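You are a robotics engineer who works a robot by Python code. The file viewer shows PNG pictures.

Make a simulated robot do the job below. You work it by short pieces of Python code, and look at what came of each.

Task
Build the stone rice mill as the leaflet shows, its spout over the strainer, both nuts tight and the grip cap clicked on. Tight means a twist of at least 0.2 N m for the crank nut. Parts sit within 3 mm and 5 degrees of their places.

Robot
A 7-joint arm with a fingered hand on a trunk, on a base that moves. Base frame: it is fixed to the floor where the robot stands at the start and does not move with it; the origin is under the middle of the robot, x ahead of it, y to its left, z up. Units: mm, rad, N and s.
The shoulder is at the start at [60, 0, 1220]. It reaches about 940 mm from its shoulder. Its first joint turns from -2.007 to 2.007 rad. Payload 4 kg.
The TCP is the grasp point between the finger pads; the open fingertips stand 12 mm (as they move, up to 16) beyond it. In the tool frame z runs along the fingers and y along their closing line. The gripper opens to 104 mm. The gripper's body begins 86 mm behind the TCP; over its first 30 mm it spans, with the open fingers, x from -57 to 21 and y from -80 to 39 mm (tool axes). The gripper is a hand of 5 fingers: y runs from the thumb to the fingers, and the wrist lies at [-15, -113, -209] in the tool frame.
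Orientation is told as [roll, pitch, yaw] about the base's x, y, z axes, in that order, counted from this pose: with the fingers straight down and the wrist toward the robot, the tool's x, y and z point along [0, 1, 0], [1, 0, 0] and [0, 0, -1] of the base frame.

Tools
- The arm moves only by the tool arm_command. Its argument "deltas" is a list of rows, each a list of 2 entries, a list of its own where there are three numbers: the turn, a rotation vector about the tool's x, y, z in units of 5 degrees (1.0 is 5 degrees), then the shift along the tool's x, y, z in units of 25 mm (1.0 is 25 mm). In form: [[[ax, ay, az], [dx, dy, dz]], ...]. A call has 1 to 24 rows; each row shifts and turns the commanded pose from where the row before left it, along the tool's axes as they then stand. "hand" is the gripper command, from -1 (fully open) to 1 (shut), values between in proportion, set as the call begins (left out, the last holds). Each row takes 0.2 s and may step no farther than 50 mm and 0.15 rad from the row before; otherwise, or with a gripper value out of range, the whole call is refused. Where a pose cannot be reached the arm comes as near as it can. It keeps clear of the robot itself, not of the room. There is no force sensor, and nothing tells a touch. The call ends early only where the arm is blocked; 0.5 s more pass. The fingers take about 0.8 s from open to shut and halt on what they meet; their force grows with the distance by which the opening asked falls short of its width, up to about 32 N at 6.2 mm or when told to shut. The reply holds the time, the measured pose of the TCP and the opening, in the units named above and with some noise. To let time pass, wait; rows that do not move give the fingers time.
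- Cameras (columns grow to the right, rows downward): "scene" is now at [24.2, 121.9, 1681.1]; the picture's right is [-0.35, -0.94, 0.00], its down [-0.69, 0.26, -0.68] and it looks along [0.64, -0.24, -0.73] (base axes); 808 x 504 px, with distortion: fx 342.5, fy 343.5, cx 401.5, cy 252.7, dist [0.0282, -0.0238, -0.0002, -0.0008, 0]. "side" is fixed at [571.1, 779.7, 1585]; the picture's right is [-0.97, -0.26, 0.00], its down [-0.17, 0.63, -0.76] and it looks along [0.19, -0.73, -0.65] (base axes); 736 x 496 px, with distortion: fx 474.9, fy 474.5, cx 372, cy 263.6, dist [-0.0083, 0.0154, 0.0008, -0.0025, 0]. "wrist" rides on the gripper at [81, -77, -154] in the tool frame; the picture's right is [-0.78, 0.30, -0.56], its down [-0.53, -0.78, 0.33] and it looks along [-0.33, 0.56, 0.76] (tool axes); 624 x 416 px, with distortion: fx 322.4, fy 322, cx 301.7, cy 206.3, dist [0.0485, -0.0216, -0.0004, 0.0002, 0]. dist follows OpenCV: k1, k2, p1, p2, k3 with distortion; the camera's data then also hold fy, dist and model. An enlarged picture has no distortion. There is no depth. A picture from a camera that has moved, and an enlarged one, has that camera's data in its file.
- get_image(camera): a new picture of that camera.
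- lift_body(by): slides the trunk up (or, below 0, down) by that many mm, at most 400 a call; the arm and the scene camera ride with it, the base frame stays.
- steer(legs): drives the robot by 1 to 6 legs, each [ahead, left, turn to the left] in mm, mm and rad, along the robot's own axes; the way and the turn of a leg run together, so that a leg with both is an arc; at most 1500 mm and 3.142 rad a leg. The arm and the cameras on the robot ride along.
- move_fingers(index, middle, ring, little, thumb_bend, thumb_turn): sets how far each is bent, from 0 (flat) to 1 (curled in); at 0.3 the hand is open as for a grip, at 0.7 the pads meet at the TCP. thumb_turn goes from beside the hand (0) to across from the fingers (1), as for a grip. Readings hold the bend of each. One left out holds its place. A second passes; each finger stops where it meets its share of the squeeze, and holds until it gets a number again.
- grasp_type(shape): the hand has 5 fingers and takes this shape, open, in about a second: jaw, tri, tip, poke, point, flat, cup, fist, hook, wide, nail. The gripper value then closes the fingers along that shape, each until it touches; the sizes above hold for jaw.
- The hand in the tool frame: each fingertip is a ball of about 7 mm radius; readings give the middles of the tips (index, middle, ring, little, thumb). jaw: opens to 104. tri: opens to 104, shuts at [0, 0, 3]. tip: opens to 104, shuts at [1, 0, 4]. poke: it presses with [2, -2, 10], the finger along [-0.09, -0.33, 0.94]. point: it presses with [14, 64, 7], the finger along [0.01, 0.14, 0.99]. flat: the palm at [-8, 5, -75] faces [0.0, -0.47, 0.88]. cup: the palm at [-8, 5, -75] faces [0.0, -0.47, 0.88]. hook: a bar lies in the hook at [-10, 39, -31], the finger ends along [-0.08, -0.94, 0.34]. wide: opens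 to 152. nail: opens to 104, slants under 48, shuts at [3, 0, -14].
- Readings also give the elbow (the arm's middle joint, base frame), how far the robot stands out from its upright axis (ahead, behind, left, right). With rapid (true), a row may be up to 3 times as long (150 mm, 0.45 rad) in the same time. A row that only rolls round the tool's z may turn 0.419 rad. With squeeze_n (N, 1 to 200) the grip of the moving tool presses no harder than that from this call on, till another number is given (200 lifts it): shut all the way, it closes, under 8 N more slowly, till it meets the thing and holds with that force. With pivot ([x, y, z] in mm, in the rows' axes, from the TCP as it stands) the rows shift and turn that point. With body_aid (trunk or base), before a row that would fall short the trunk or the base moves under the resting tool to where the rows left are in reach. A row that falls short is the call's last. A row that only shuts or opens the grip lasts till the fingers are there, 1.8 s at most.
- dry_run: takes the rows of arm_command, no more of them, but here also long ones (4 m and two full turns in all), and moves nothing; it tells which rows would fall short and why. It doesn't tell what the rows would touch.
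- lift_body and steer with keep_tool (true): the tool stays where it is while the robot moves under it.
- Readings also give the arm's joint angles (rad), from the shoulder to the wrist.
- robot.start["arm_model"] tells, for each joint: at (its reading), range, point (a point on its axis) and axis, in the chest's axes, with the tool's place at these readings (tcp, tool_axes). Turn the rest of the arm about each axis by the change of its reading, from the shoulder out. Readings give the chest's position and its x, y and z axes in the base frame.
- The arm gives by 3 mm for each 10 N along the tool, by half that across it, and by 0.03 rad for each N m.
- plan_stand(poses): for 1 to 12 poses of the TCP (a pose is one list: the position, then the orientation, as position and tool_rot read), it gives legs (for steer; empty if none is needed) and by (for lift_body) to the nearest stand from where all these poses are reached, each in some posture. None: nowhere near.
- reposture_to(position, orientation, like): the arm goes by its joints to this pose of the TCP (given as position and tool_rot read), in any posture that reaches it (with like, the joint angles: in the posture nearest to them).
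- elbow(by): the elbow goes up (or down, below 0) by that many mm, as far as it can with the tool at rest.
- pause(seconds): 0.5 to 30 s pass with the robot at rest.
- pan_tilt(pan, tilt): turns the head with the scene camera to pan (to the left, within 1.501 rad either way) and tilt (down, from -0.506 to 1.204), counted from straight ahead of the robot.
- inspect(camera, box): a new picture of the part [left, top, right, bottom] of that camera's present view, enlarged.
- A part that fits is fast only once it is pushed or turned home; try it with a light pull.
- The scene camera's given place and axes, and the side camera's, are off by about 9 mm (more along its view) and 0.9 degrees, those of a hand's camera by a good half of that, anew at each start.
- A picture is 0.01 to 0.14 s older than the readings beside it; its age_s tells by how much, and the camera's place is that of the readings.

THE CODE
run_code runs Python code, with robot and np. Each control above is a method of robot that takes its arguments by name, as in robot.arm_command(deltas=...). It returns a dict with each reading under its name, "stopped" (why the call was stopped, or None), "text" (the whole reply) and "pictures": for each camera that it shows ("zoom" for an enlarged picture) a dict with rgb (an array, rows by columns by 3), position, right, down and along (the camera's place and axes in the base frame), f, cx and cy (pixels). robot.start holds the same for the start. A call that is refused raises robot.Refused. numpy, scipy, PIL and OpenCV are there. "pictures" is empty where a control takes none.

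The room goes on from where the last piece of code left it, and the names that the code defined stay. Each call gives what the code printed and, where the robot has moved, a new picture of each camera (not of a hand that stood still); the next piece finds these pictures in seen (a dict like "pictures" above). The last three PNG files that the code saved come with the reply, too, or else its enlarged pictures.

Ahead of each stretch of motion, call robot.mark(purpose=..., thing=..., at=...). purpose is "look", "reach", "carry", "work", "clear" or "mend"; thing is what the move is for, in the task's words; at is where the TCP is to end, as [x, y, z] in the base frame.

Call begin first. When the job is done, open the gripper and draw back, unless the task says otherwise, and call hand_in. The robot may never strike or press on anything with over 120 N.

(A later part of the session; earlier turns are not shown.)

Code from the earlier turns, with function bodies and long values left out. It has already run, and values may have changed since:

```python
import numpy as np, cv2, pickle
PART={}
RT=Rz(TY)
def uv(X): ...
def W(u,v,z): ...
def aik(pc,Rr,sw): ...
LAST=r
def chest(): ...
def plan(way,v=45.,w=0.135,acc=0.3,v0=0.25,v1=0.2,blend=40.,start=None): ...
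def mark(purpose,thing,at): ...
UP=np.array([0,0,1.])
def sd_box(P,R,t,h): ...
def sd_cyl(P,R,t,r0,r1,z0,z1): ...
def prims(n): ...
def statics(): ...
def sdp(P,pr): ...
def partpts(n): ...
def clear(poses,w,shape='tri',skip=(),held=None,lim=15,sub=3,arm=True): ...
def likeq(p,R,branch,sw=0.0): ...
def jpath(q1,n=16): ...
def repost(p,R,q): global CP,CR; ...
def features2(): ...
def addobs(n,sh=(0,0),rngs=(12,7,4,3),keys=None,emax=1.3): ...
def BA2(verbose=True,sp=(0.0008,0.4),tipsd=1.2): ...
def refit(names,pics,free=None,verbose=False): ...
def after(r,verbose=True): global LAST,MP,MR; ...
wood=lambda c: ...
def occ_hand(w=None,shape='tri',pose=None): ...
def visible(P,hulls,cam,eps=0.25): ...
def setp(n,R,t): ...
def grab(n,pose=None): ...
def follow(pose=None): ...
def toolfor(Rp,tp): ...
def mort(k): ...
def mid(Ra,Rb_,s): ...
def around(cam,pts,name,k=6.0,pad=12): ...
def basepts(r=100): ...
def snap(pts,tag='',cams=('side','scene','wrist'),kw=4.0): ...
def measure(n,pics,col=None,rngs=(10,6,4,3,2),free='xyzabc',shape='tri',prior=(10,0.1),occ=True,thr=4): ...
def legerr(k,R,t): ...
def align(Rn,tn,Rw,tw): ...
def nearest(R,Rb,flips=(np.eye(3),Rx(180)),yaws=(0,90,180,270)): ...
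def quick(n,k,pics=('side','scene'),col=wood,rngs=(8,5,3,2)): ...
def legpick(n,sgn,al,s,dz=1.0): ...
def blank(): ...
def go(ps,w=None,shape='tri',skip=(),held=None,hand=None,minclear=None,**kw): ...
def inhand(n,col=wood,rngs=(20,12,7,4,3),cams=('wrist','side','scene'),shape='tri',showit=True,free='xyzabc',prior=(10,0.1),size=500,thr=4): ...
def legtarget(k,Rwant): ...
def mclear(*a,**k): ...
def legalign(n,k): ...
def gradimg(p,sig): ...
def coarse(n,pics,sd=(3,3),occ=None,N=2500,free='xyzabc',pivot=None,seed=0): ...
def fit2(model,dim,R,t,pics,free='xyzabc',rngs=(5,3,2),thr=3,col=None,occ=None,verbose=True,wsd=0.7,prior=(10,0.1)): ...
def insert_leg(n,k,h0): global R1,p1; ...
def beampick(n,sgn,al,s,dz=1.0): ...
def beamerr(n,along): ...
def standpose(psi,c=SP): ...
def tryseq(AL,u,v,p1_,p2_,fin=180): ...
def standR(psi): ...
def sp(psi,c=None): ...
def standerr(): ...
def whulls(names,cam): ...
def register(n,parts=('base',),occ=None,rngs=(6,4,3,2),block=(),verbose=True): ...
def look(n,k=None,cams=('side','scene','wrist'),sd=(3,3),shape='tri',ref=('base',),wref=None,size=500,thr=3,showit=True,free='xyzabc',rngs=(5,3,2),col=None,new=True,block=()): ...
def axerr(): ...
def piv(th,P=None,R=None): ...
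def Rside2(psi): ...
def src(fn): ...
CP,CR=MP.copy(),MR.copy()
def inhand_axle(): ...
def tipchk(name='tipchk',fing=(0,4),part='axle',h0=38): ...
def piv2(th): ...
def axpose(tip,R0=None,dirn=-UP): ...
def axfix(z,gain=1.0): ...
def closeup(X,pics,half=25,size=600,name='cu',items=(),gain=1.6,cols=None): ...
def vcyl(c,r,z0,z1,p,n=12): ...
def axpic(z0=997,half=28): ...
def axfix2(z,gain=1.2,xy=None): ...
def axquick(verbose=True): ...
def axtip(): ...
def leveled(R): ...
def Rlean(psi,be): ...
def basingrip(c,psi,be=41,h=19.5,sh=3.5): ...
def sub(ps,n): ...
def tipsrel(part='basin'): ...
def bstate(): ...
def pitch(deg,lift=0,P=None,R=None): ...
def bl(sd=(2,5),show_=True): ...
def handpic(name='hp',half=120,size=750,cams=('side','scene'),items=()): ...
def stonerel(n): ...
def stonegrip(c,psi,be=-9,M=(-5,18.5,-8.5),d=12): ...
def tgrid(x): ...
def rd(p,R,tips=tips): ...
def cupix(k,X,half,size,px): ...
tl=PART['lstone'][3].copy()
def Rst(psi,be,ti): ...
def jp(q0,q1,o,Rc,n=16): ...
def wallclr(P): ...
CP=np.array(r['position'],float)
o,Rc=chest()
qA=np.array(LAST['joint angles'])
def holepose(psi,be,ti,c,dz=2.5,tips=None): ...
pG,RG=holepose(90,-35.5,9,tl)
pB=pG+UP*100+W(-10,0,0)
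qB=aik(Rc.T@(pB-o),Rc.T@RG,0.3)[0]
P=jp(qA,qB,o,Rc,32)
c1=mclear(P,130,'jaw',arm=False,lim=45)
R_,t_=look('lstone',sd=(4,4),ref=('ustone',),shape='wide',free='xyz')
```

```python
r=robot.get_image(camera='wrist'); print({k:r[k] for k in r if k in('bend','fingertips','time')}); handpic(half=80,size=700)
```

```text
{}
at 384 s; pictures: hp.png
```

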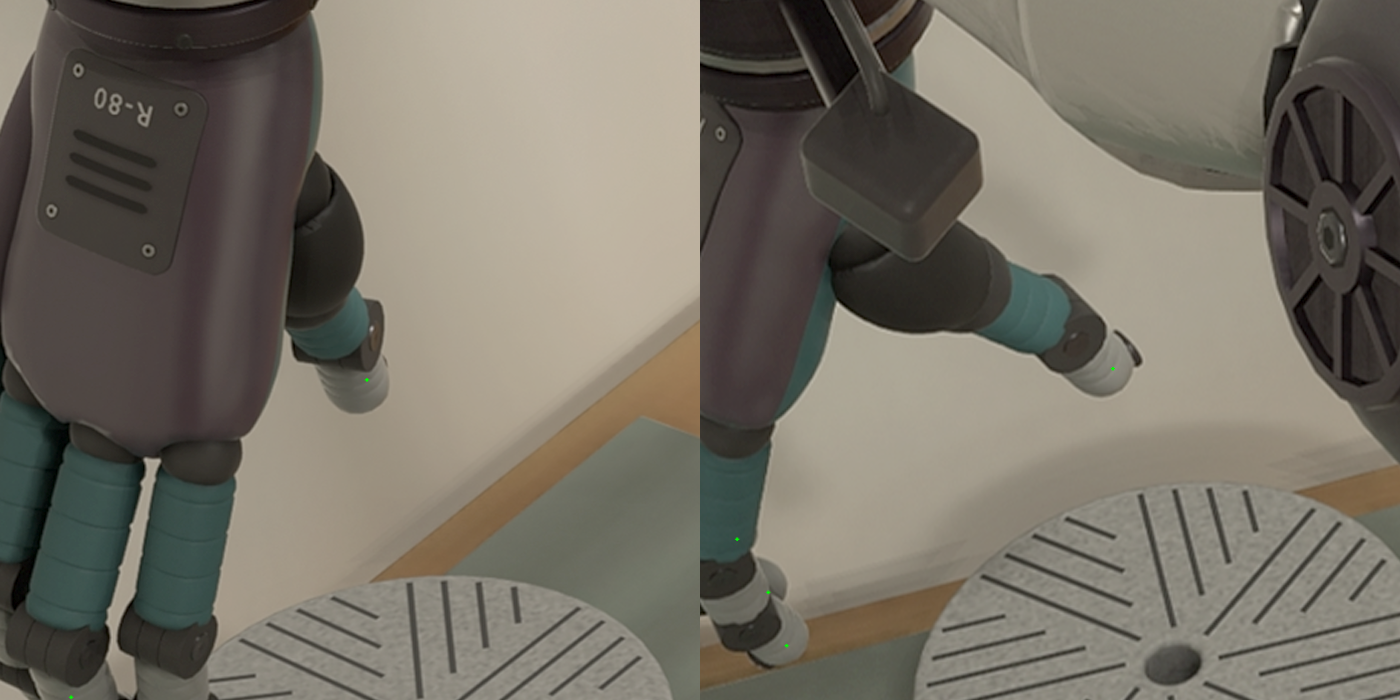

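```python
tl=PART['lstone'][3].copy()
tp=np.array(LAST['fingertips']); tp[4]=[2.5,-1,0]
pG,RG=holepose(90,-37,9,tl,tips=tp)
ps=plan([(pG+UP*55,RG)],v=20); mark('reach','lower stone',ps[-1][0]); go(ps); print(LAST['bend'],LAST['fingertips']); stonerel('lstone'); handpic(half=80,size=700)
```

```text
t 385.7 stopped None | tcp [938.7 301.7 966.8] err [-1.9 -0.5  0.6] [-0.7 -0.1  1.3] rot [-0.2   0.08 -0.17] | w 86.3 q [-0.1   1.33  0.29  0.57 -0.33  1.15 -1.38] cz 1221.9
[0.14, 0.16, 0.13, 0.0, 0.82, 1.0] [[6.6, 82.7, -14.3], [-11.2, 83.3, -13.1], [-26.8, 83.5, -17.3], [-54.1, 78.1, -38.1], [-10.0, -16.2, 2.9]]
   centre in tool [ 7.7 34.5 45.7] tips r,depth: [[74.7, -18.4], [76.3, -19.2], [83.5, -24.3], [102.5, -47.2], [17.3, -66.5]] lean [-0.2  0.1]
at 386 s; pictures: scene, wrist, side, hp.png
```

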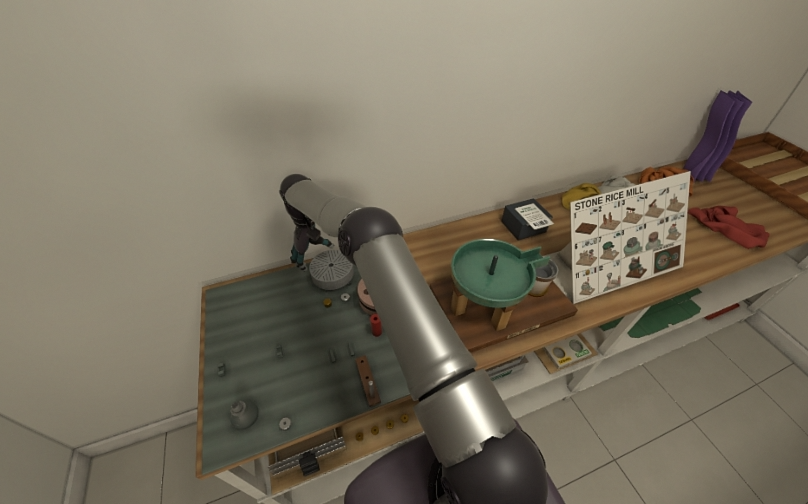

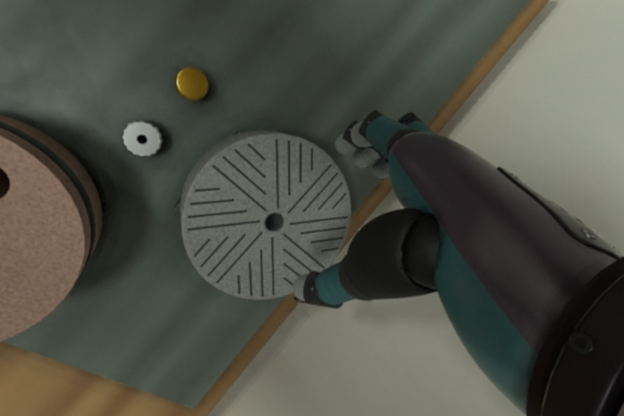

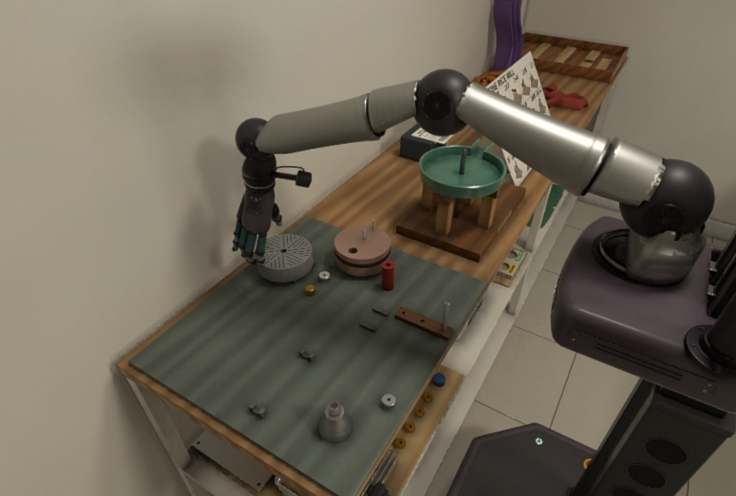

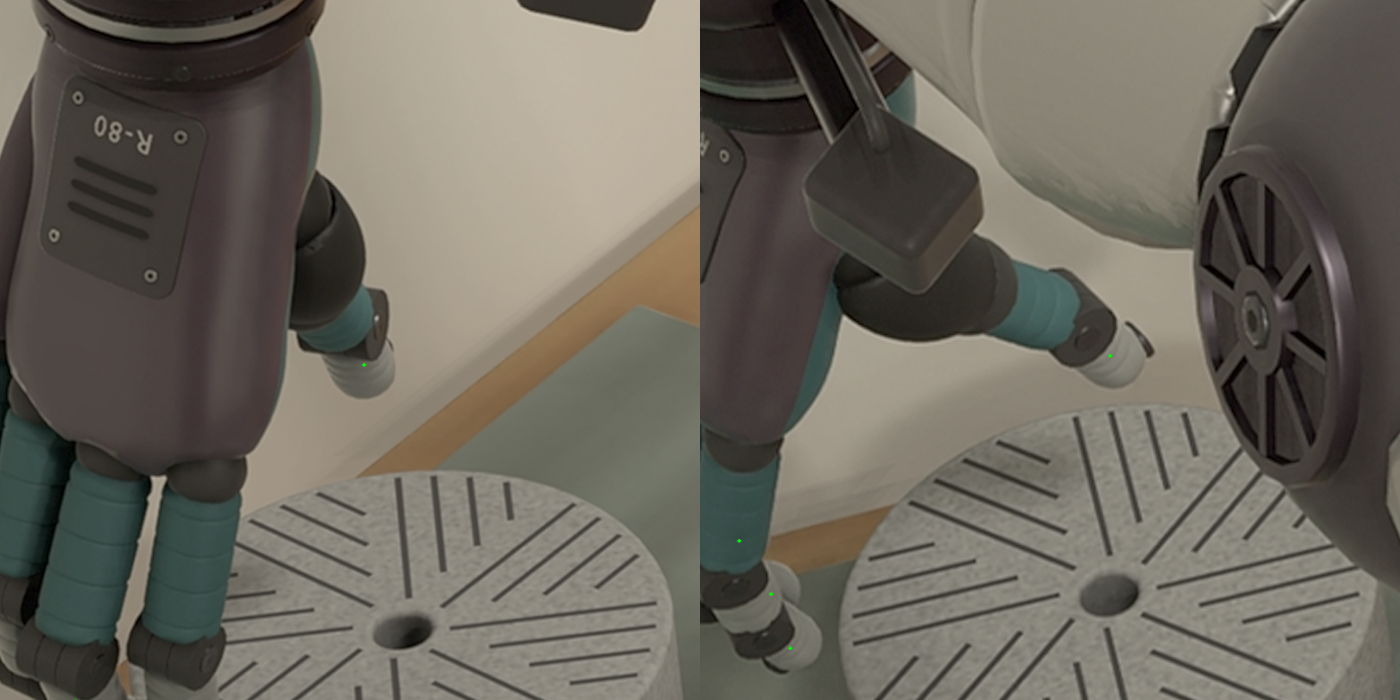

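```python
after(robot.move_fingers(thumb_bend=0.82,thumb_turn=0.87)); print(LAST['bend'],LAST['fingertips']); handpic(half=80,size=700)
```

```text
t 387.2 stopped None | tcp [938.7 301.7 966.8] err [-2.  -0.5  0.5] [-0.8 -0.2  1.3] rot [-0.21  0.1  -0.17] | w 77.7 q [-0.1   1.33  0.29  0.57 -0.33  1.15 -1.38] cz 1221.9
[0.14, 0.16, 0.13, 0.0, 0.84, 1.0] [[6.6, 82.7, -14.3], [-11.2, 83.3, -13.1], [-26.8, 83.5, -17.3], [-54.1, 78.1, -38.1], [1.4, -8.3, 3.8]]
at 387 s; pictures: scene, wrist, side, hp.png
```

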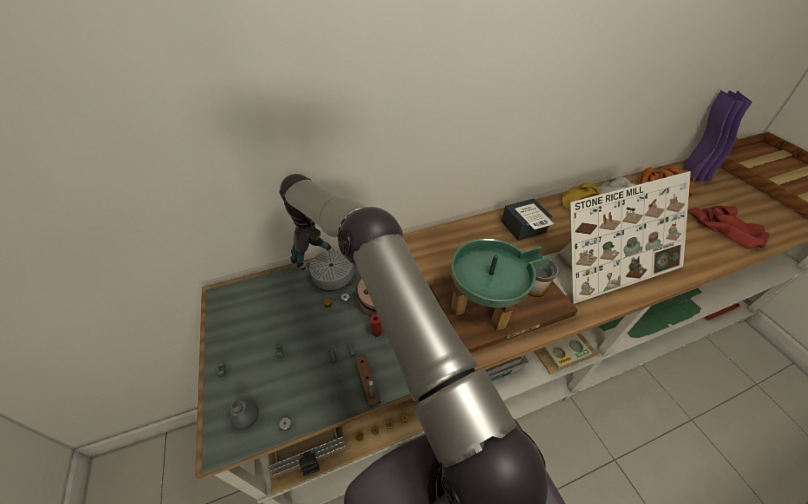

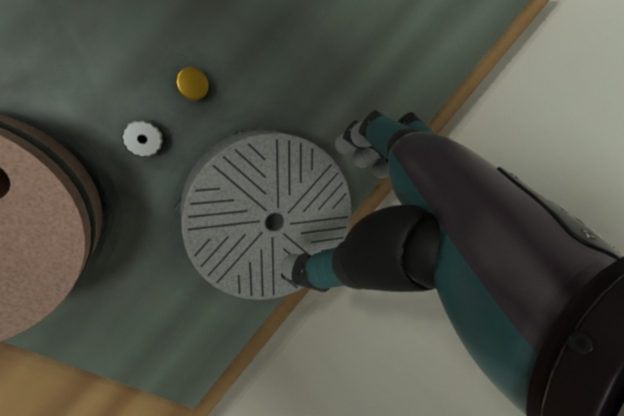

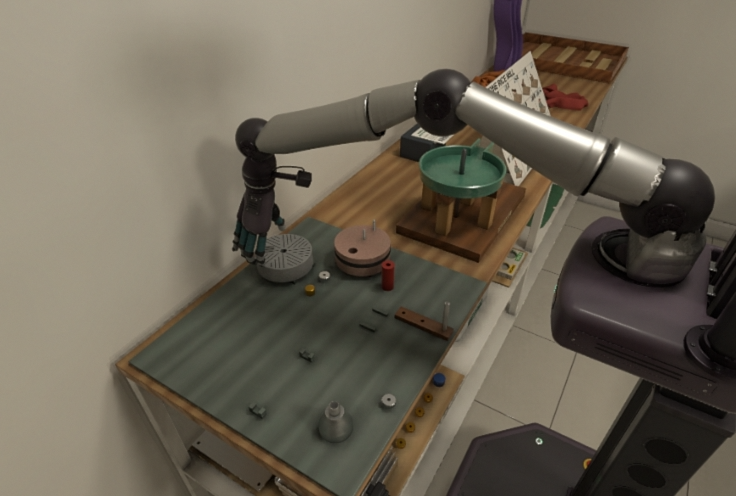

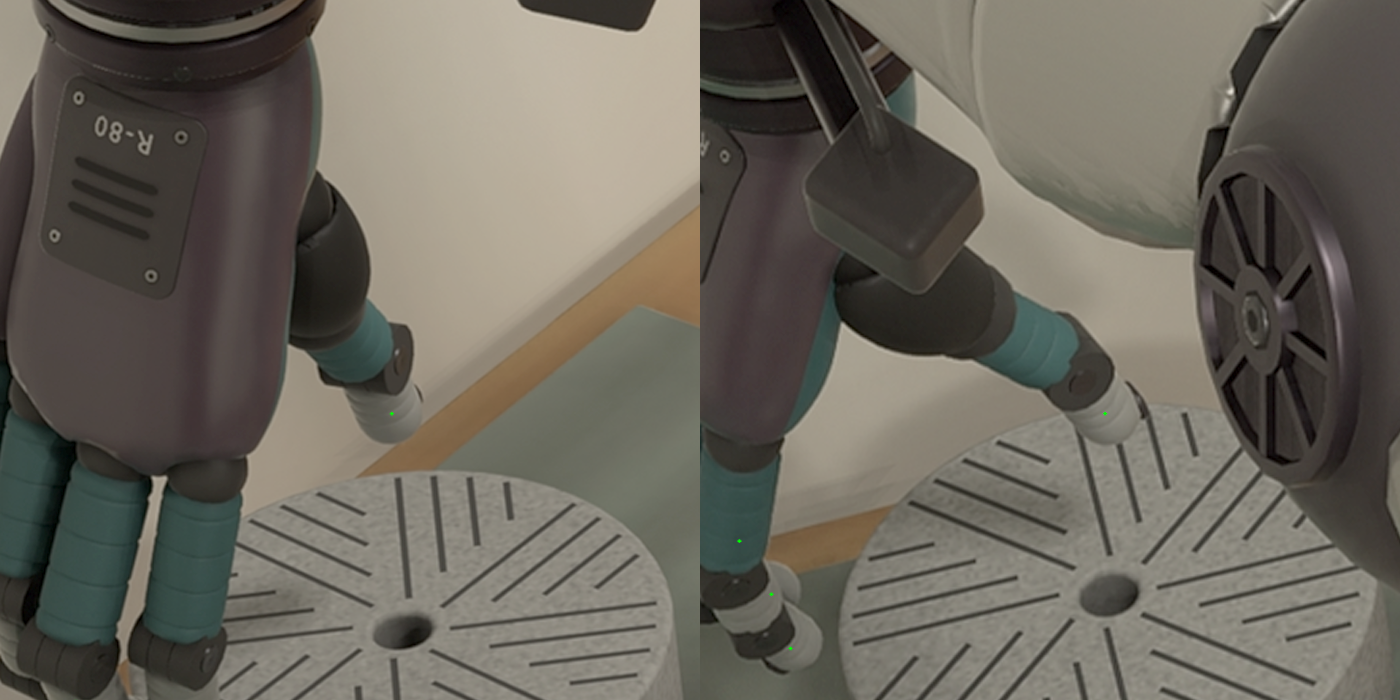

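```python
after(robot.pause(seconds=1.0)); print(LAST['bend'],LAST['fingertips'])
```

```text
t 388.2 stopped None | tcp [938.6 301.7 966.8] err [-2.  -0.5  0.5] [-0.8 -0.2  1.2] rot [-0.21  0.1  -0.17] | w 78.2 q [-0.1   1.33  0.29  0.57 -0.33  1.15 -1.38] cz 1221.9
[0.14, 0.16, 0.13, 0.0, 0.86, 1.0] [[6.6, 82.7, -14.3], [-11.2, 83.3, -13.1], [-26.8, 83.5, -17.3], [-54.1, 78.1, -38.1], [3.7, -9.2, 4.4]]
at 388 s; pictures: scene, wrist, side
```

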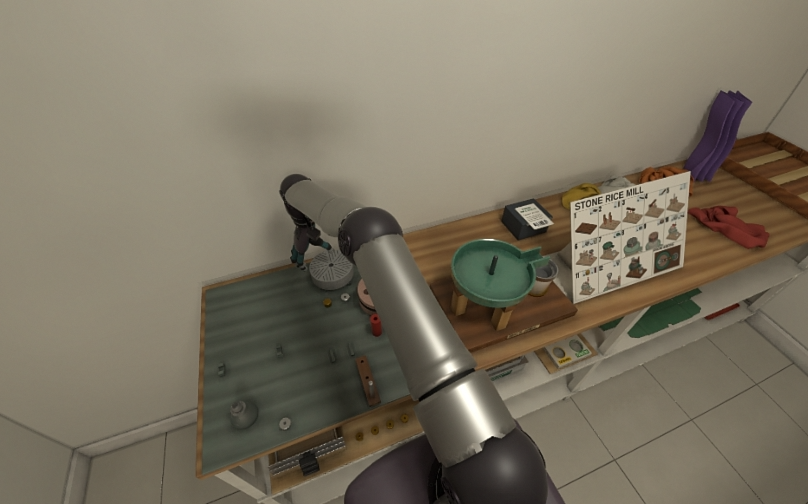

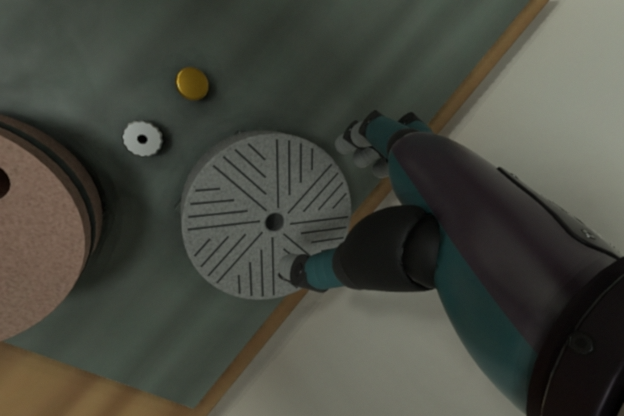

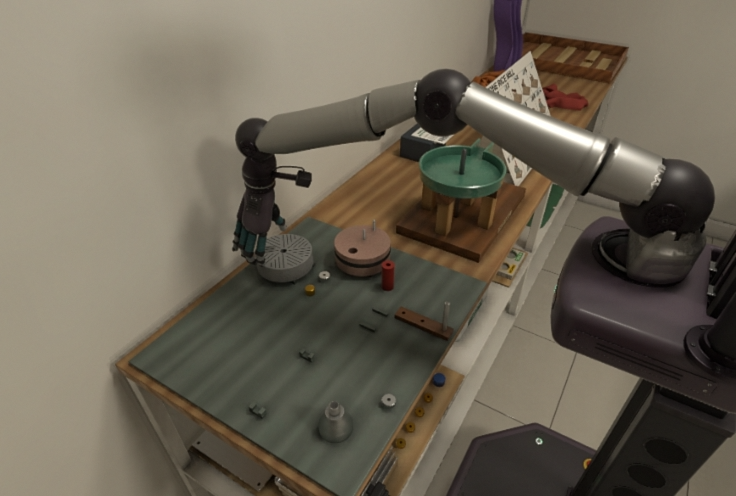

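```python
after(robot.move_fingers(thumb_bend=0.92)); print(LAST['bend'],LAST['fingertips'])
ps=plan([(CP-UP*12,CR)],v=8); go(ps); print(LAST['bend'],LAST['fingertips']); stonerel('lstone'); handpic(half=80,size=700)
```

```text
t 389.6 stopped None | tcp [938.7 301.7 966.8] err [-2.  -0.5  0.5] [-0.8 -0.2  1.3] rot [-0.21  0.1  -0.17] | w 50.2 q [-0.1   1.33  0.29  0.57 -0.33  1.15 -1.38] cz 1221.9
[0.14, 0.16, 0.13, 0.0, 0.94, 0.72] [[6.6, 82.7, -14.3], [-11.2, 83.3, -13.1], [-26.8, 83.5, -17.3], [-54.4, 78.2, -38.2], [15.7, 16.4, -10.0]]
t 391.1 stopped None | tcp [939.7 301.7 954.2] err [-0.9 -0.6 -0.1] [-0.3 -0.5  1.5] rot [-0.24  0.23 -0.03] | w 57.8 q [-0.1   1.34  0.29  0.56 -0.33  1.14 -1.38] cz 1221.9
[0.14, 0.16, 0.13, 0.0, 0.94, 0.56] [[6.6, 82.7, -14.3], [-11.2, 83.3, -13.1], [-26.8, 83.5, -17.3], [-54.4, 78.2, -38.2], [29.0, 13.5, -9.4]]
   centre in tool [ 7.  27.  35.6] tips r,depth: [[74.6, -5.7], [76.4, -6.5], [83.7, -11.5], [103.2, -34.4], [31.7, -41.0]] lean [-0.2  0.1]
at 391 s; pictures: scene, wrist, side, hp.png
```

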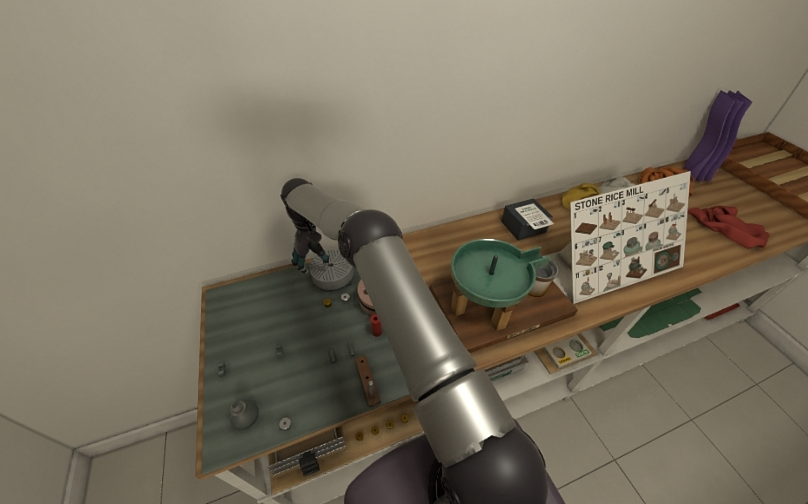

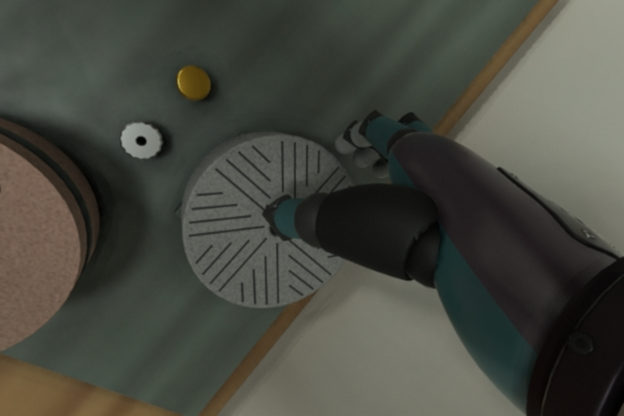

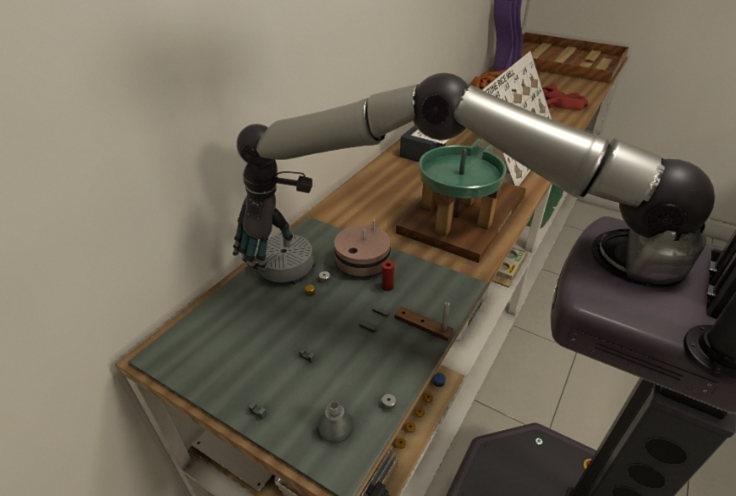

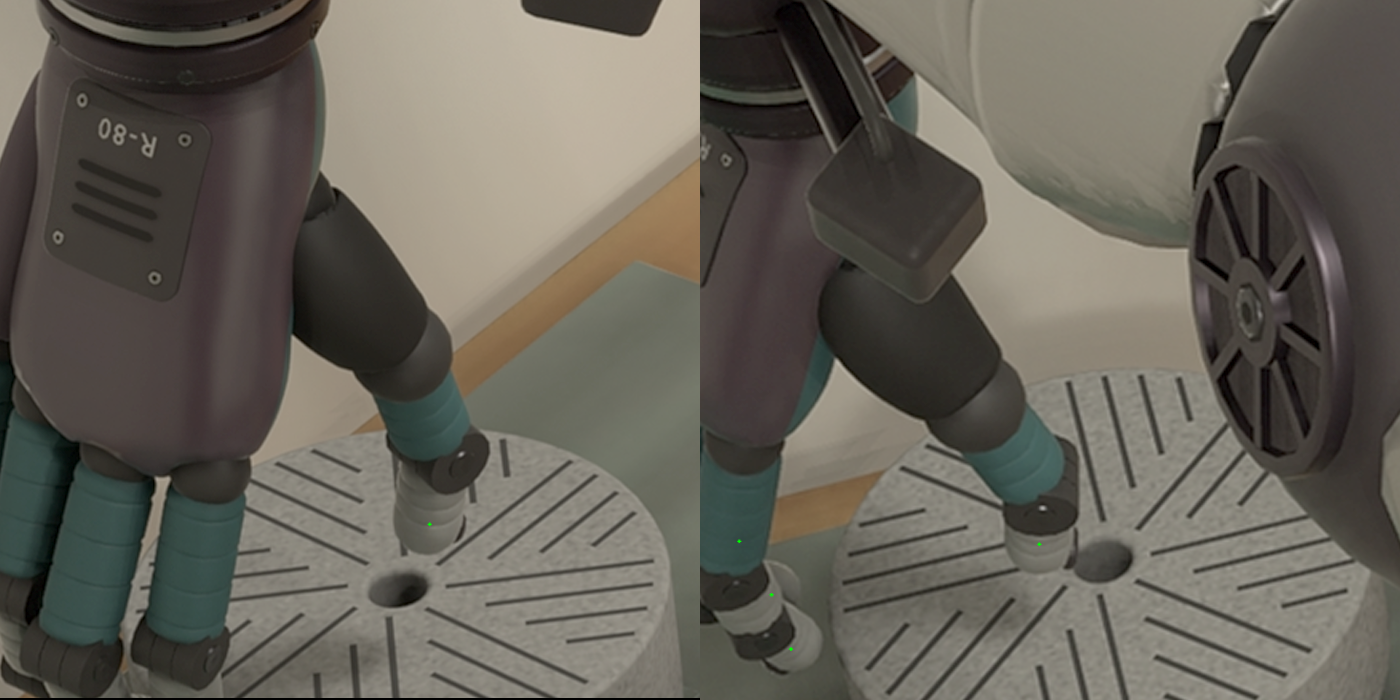

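```python
after(robot.move_fingers(thumb_bend=0.86,thumb_turn=1.0)); print(LAST['bend'],LAST['fingertips'])
after(robot.pause(seconds=1.5)); print(LAST['bend'],LAST['fingertips']); stonerel('lstone'); handpic(half=80,size=700)
```

```text
t 392.6 stopped None | tcp [939.8 301.6 954.3] err [-0.8 -0.6  0.1] [-0.2 -0.5  1.6] rot [-0.24  0.22 -0.03] | w 62.2 q [-0.1   1.34  0.29  0.56 -0.33  1.14 -1.38] cz 1221.9
[0.14, 0.16, 0.13, 0.0, 0.93, 0.47] [[6.6, 82.7, -14.3], [-11.2, 83.3, -13.1], [-26.8, 83.5, -17.3], [-54.4, 78.2, -38.2], [37.7, 12.5, -11.1]]
t 394.1 stopped None | tcp [939.8 301.6 954.3] err [-0.8 -0.6  0.1] [-0.2 -0.4  1.6] rot [-0.23  0.22 -0.03] | w 65.7 q [-0.1   1.34  0.29  0.56 -0.33  1.14 -1.38] cz 1221.9
[0.14, 0.16, 0.13, 0.0, 0.92, 0.39] [[6.6, 82.7, -14.3], [-11.2, 83.3, -13.1], [-26.8, 83.5, -17.3], [-54.4, 78.2, -38.2], [45.1, 11.9, -14.1]]
   centre in tool [ 7.2 27.1 35.6] tips r,depth: [[74.5, -5.9], [76.3, -6.6], [83.7, -11.7], [103.2, -34.6], [47.1, -43.9]] lean [-0.2  0.1]
at 394 s; pictures: scene, wrist, side, hp.png
```

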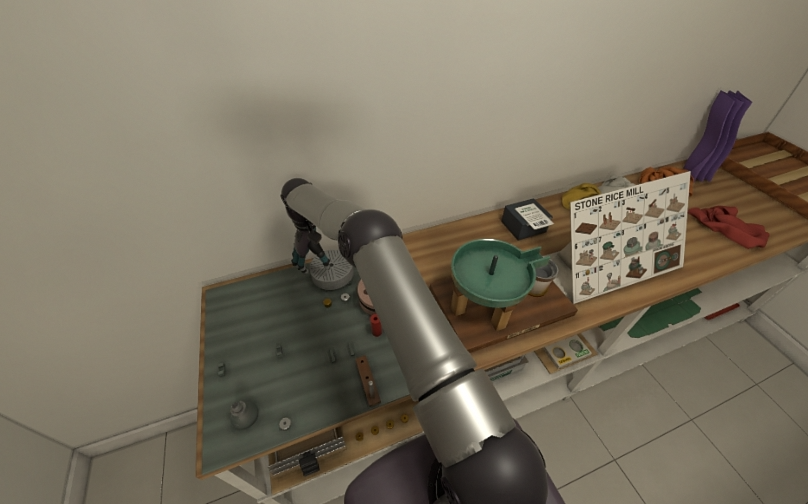

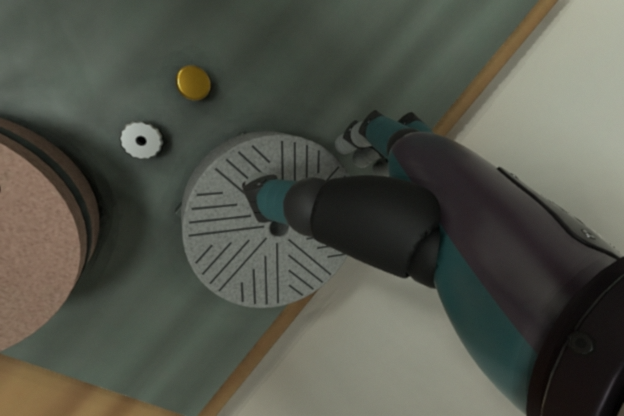

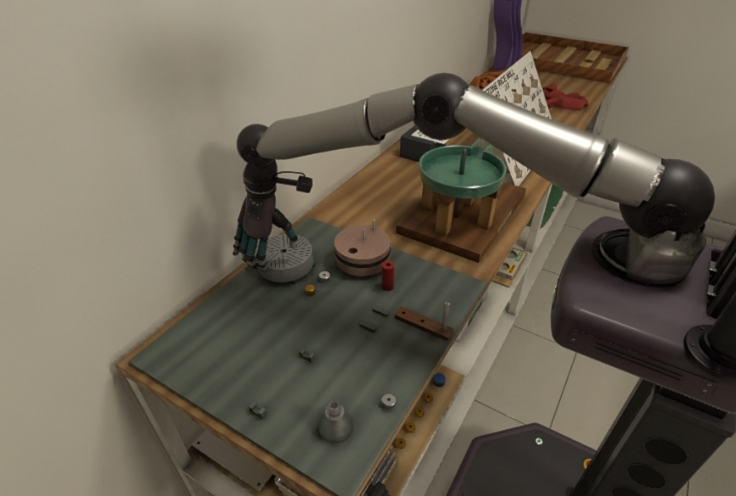

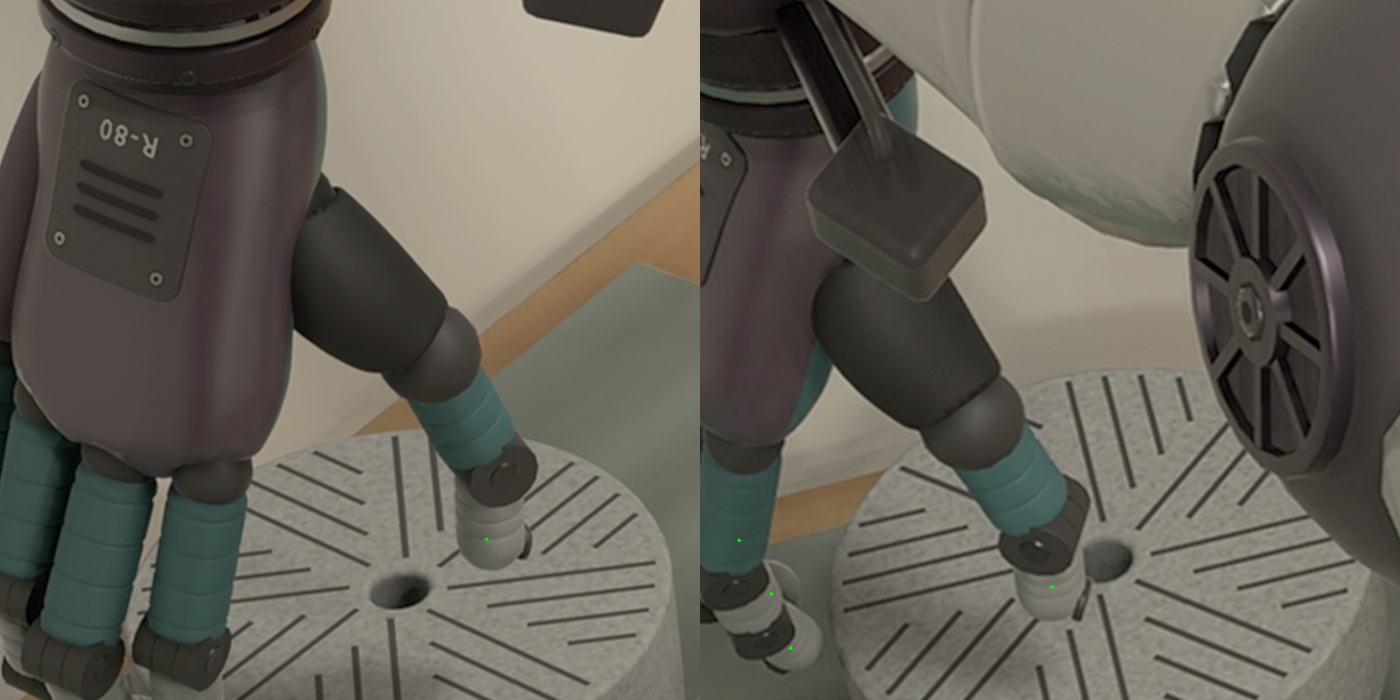

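```python
RG=Rst(90,-33,9); tp=np.array([[6.8,74,-4],[-11,75,1],[-29,72,-3],[-50,76,-37],[0,-8,3.]])
pG,RG=holepose(90,-33,9,tl,tips=tp)
ps=plan([(pG+UP*60,RG)],v=20); mark('mend','lower stone',ps[-1][0]); go(ps)
after(robot.grasp_type(shape='jaw')); print(LAST['bend'],LAST['fingertips'])
after(robot.move_fingers(index=0.19,middle=0.2,ring=0.22,little=0.0,thumb_bend=0.69)); print(LAST['bend'],LAST['fingertips'])
ps=plan([(CP-UP*12,CR)],v=6); mark('reach','lower stone',ps[-1][0]); go(ps); print(LAST['bend'],LAST['fingertips']); stonerel('lstone'); handpic(half=80,size=700)
```

```text
t 395.4 stopped None | tcp [937.8 306.5 969.8] err [ 0.1 -3.   0.2] [ 0.3 -0.9  1. ] rot [-0.13 -0.16 -0.03] | w 68.3 q [-0.07  1.3   0.33  0.62 -0.29  1.11 -1.4 ] cz 1221.9
t 396.3 stopped None | tcp [937.7 306.6 969.9] err [ 0.  -3.   0.3] [ 0.3 -0.8  1.1] rot [-0.14 -0.15 -0.04] | w 99.6 q [-0.07  1.3   0.33  0.62 -0.29  1.11 -1.4 ] cz 1221.9
[0.29, 0.29, 0.29, 0.24, 0.32, 0.94] [[6.4, 60.2, 1.8], [-11.0, 60.6, 2.7], [-27.1, 62.6, -1.3], [-44.9, 61.6, -22.9], [1.5, -55.5, 2.7]]
t 397.6 stopped None | tcp [937.8 306.6 969.9] err [ 0.1 -2.9  0.3] [ 0.3 -0.8  1.1] rot [-0.14 -0.16 -0.04] | w 68.3 q [-0.07  1.29  0.33  0.62 -0.29  1.11 -1.4 ] cz 1221.9
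[0.19, 0.2, 0.22, 0.15, 0.69, 0.97] [[8.1, 72.1, -3.9], [-10.6, 76.1, 0.9], [-28.1, 70.7, -4.4], [-50.4, 67.1, -25.6], [6.2, -9.8, 2.9]]
t 399.0 stopped None | tcp [937.7 309.9 956.9] err [ 0.   0.3 -0.7] [ 1.1  0.4 -0.2] rot [-0.11 -0.05 -0.05] | w 68.1 q [-0.07  1.32  0.33  0.62 -0.29  1.09 -1.4 ] cz 1221.9
[0.19, 0.2, 0.22, 0.05, 0.7, 0.97] [[8.1, 72.1, -3.9], [-10.6, 76.1, 0.9], [-28.1, 70.7, -4.4], [-52.7, 73.7, -32.9], [6.2, -9.8, 2.9]]
   centre in tool [ 6.6 18.9 44.4] tips r,depth: [[71.0, -10.9], [73.5, -7.1], [77.4, -16.7], [103.6, -41.9], [6.2, -50.1]] lean [-0.2  0.1]
at 399 s; pictures: scene, wrist, side, hp.png
```

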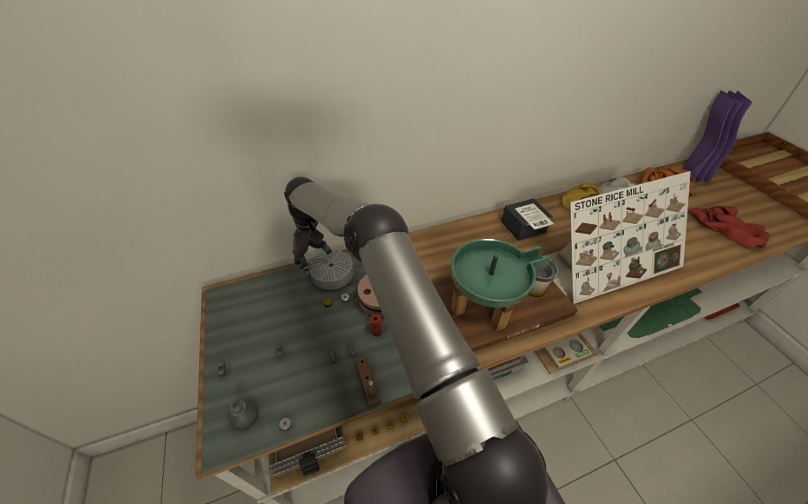

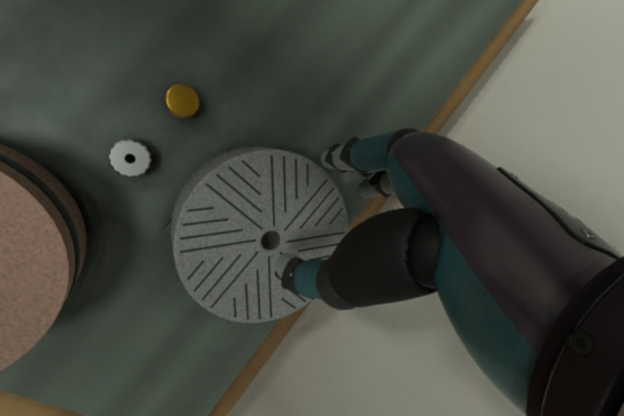

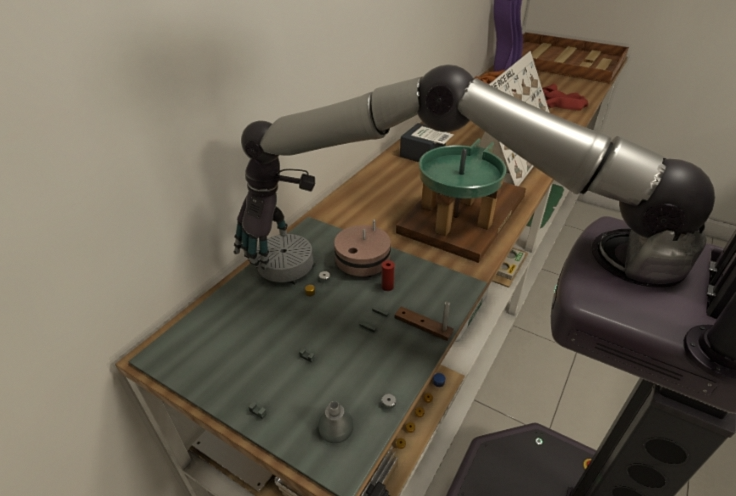

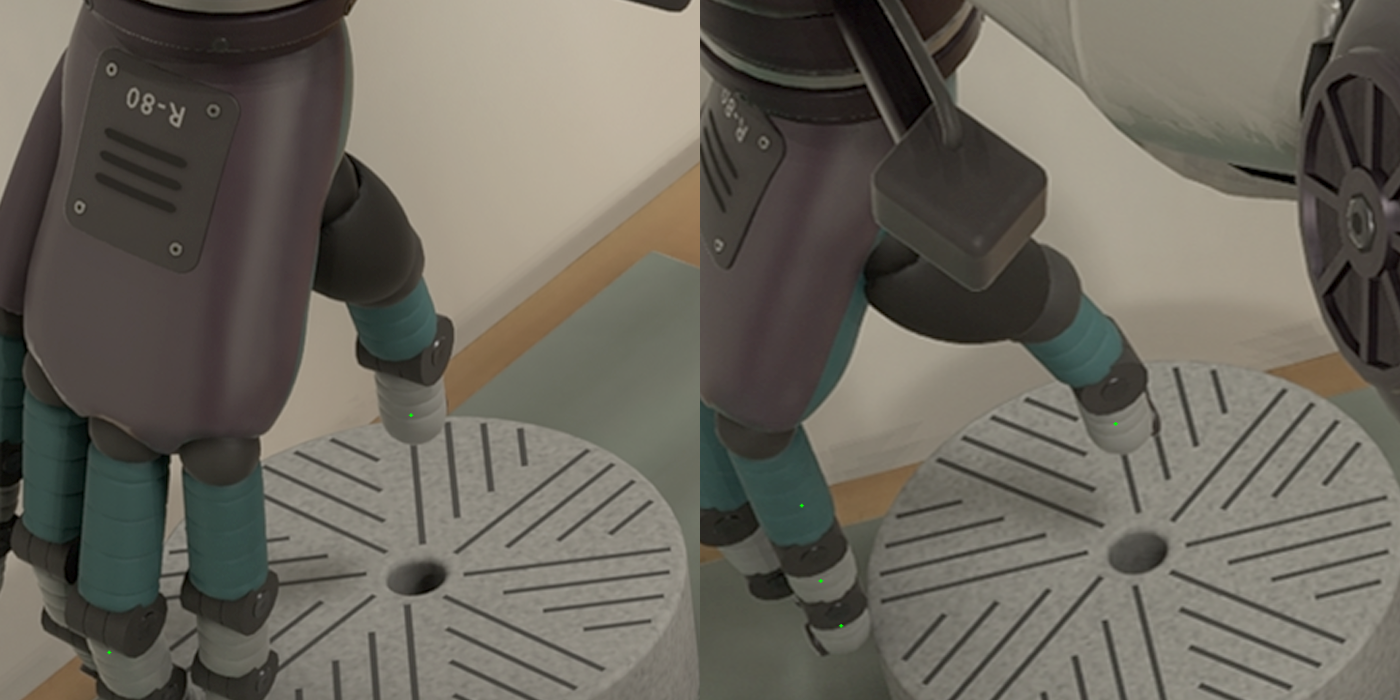

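```python
R_,t_=look('lstone',sd=(3,3),ref=None,shape='jaw',free='xyz',cams=('wrist','side','scene')); print(uv(t_))
tl=t_.copy(); tips=np.array(LAST['fingertips'])
def rd2(p,R,c=None):
    L=(tips@R.T+p-(tl if c is None else c))@RT; return np.c_[np.hypot(L[:,0],L[:,1]),-L[:,2],np.degrees(np.arctan2(L[:,1],L[:,0]))].round(1).tolist()
for be,ti in((-33,9),(-32,12),(-31,12),(-32,15)):
    p,R=holepose(90,be,ti,tl,dz=1.0); print(be,ti,rd2(p,R))
```

```text
coarse [-1. -0. -0.] [0. 0. 0.] score 1.829
fit2 [937.1 301.1 909.1] [(102, 0.36), (119, 0.25), (134, 0.17)] cam shifts [[0.0, -0.2, 0.1], [1.9, -2.0, -2.2], [1.4, -0.0, -1.4]]
[937.1  301.08 909.09]
-33 9 [[72.2, 38.2, 92.3], [76.3, 41.9, 77.7], [81.2, 32.3, 66.2], [108.0, 7.1, 60.9], [0.0, -1.0, 107.1]]
-32 12 [[72.8, 37.1, 92.6], [77.4, 39.9, 78.1], [82.3, 29.6, 67.1], [108.2, 3.2, 62.4], [0.0, -1.0, 0.0]]
-31 12 [[73.5, 35.8, 92.6], [78.1, 38.6, 78.2], [82.8, 28.2, 67.2], [108.2, 1.5, 62.4], [0.0, -1.0, -72.9]]
-32 15 [[72.8, 37.2, 92.8], [77.8, 39.2, 78.3], [82.8, 28.2, 67.8], [108.3, 1.0, 63.9], [0.0, -1.0, 107.1]]
at 399 s; pictures: c598716.png
```

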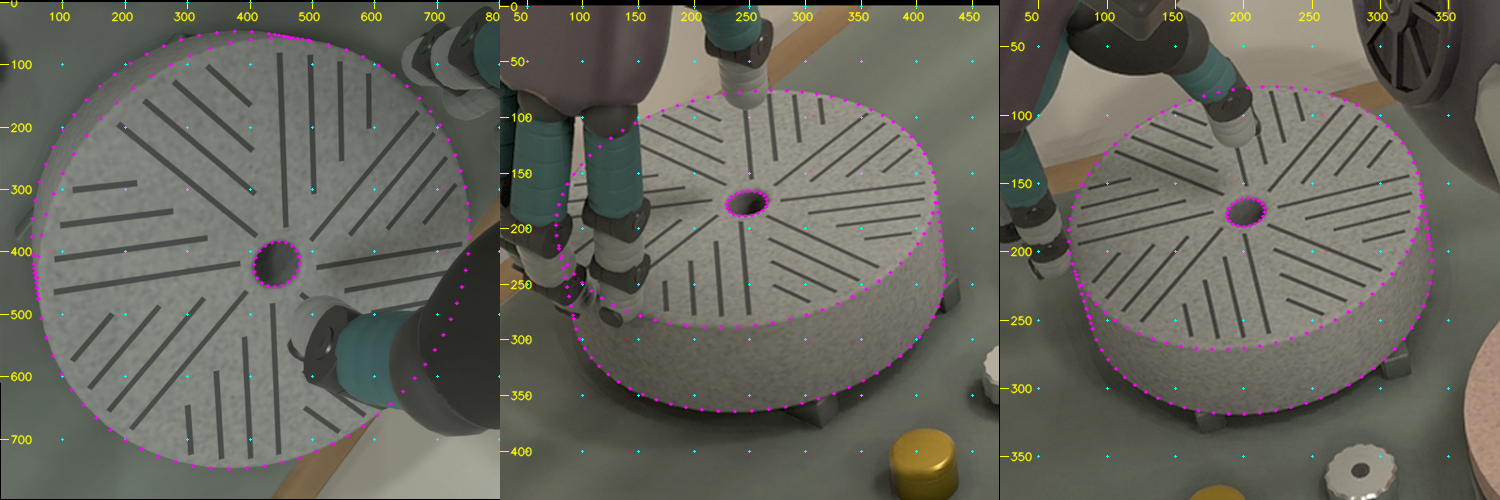

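```python
pG,RG=holepose(90,-31.5,11,tl,dz=1.0); err=MP-CP
e=W(0,1,0)
ps=plan([(pG+UP*40+e*2-err,RG,8),(pG+UP*10-err,RG)],v=14); mark('reach','lower stone',pG); go(ps)
tips=np.array(LAST['fingertips']); print(rd2(MP,MR), uv(tips[4]@MR.T+MP-tl)); tipchk(fing=(4,),part='lstone',h0=25)
```

```text
t 400.4 stopped None | tcp [942.7 310.  919.9] err [ 0.1 -1.2  0.8] [0.3 0.8 0.3] rot [ 0.04  0.08 -0.02] | w 66.3 q [-0.06  1.38  0.34  0.61 -0.29  1.01 -1.43] cz 1221.9
[[71.7, 24.9, 92.5], [76.2, 28.0, 77.8], [81.0, 17.9, 66.5], [111.9, -11.6, 62.6], [0.8, -12.7, 91.4]] [-0.02  0.82 12.69]
at 400 s; pictures: scene, wrist, side, tipchk.png
```

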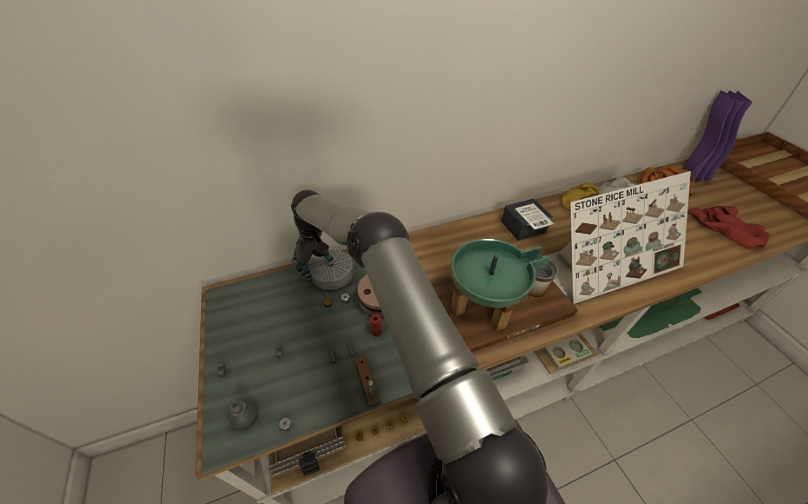

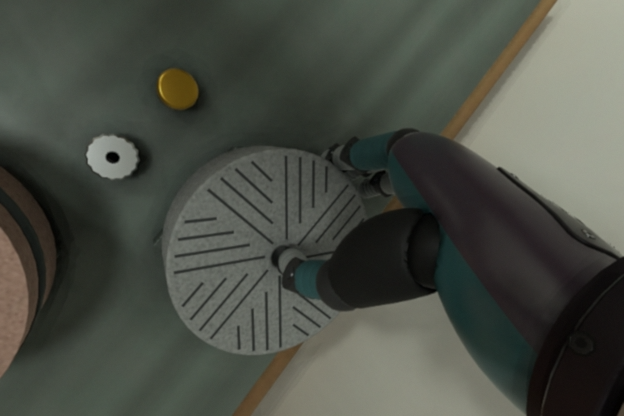

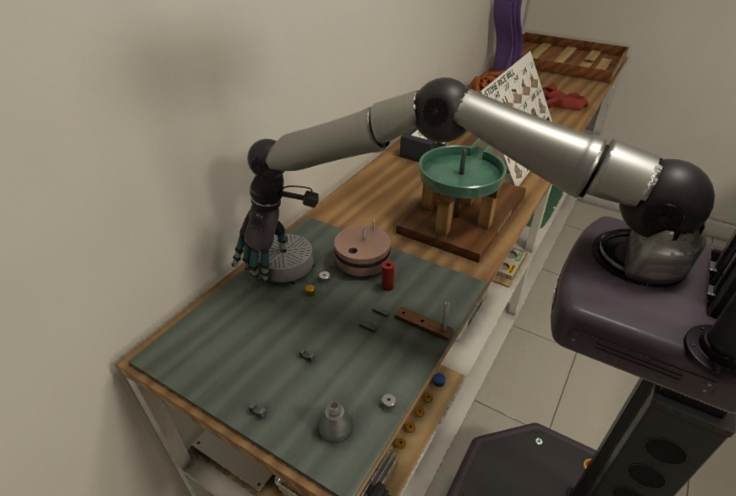

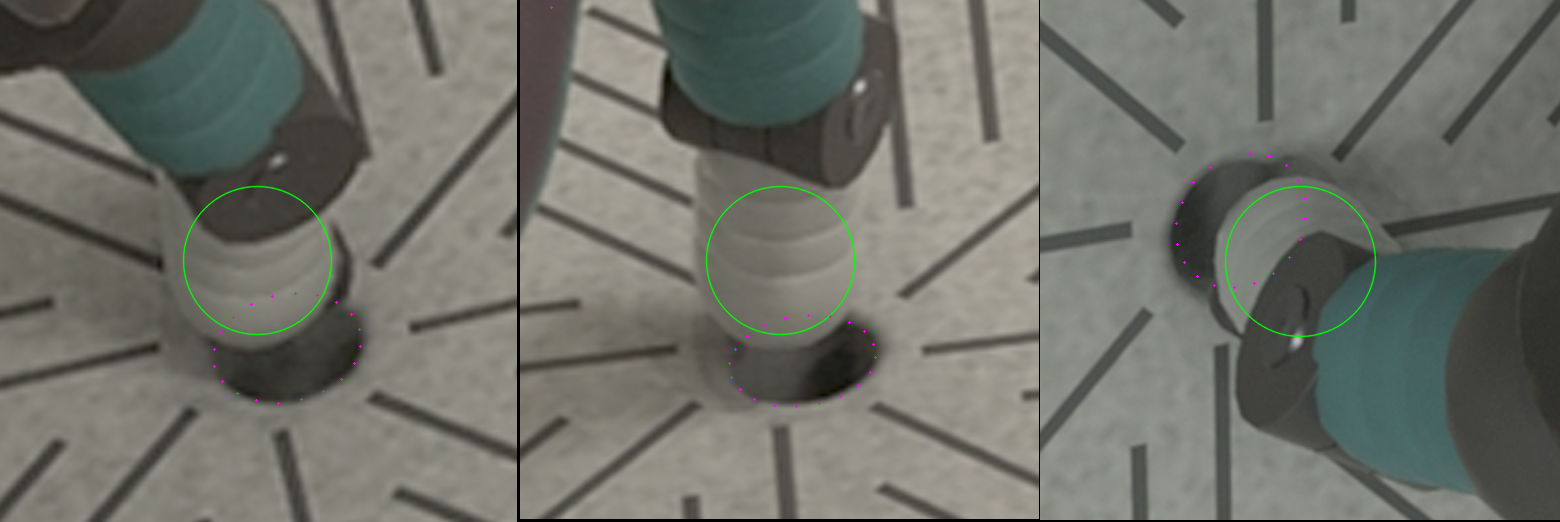

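```python
ps=plan([(CP+W(-0.3,-1.3,-4),CR,2),(CP+W(-0.3,-1.3,-15),CR)],v=6); mark('reach','lower stone',ps[-1][0]); go(ps)
tips=np.array(LAST['fingertips']); print(tips.tolist()); print(rd2(MP,MR), uv(tips[4]@MR.T+MP-tl)); tipchk(fing=(4,),part='lstone',h0=25)
```

```text
t 402.1 stopped None | tcp [942.7 310.  908.3] err [0.4 0.1 4.2] [1.3 1.4 4.5] rot [-0.01  0.02 -0.07] | w 67.9 q [-0.07  1.4   0.33  0.6  -0.29  1.   -1.44] cz 1222.5
[[8.0, 74.4, -5.1], [-10.6, 76.1, 0.9], [-28.1, 70.7, -4.4], [-55.1, 77.6, -38.3], [5.3, -8.1, 0.9]]
[[74.3, 36.7, 92.5], [76.2, 39.6, 77.7], [81.0, 29.5, 66.4], [113.1, 0.3, 62.4], [1.2, -1.8, 63.6]] [0.53 1.07 1.84]
at 402 s; pictures: scene, wrist, side, tipchk.png
```

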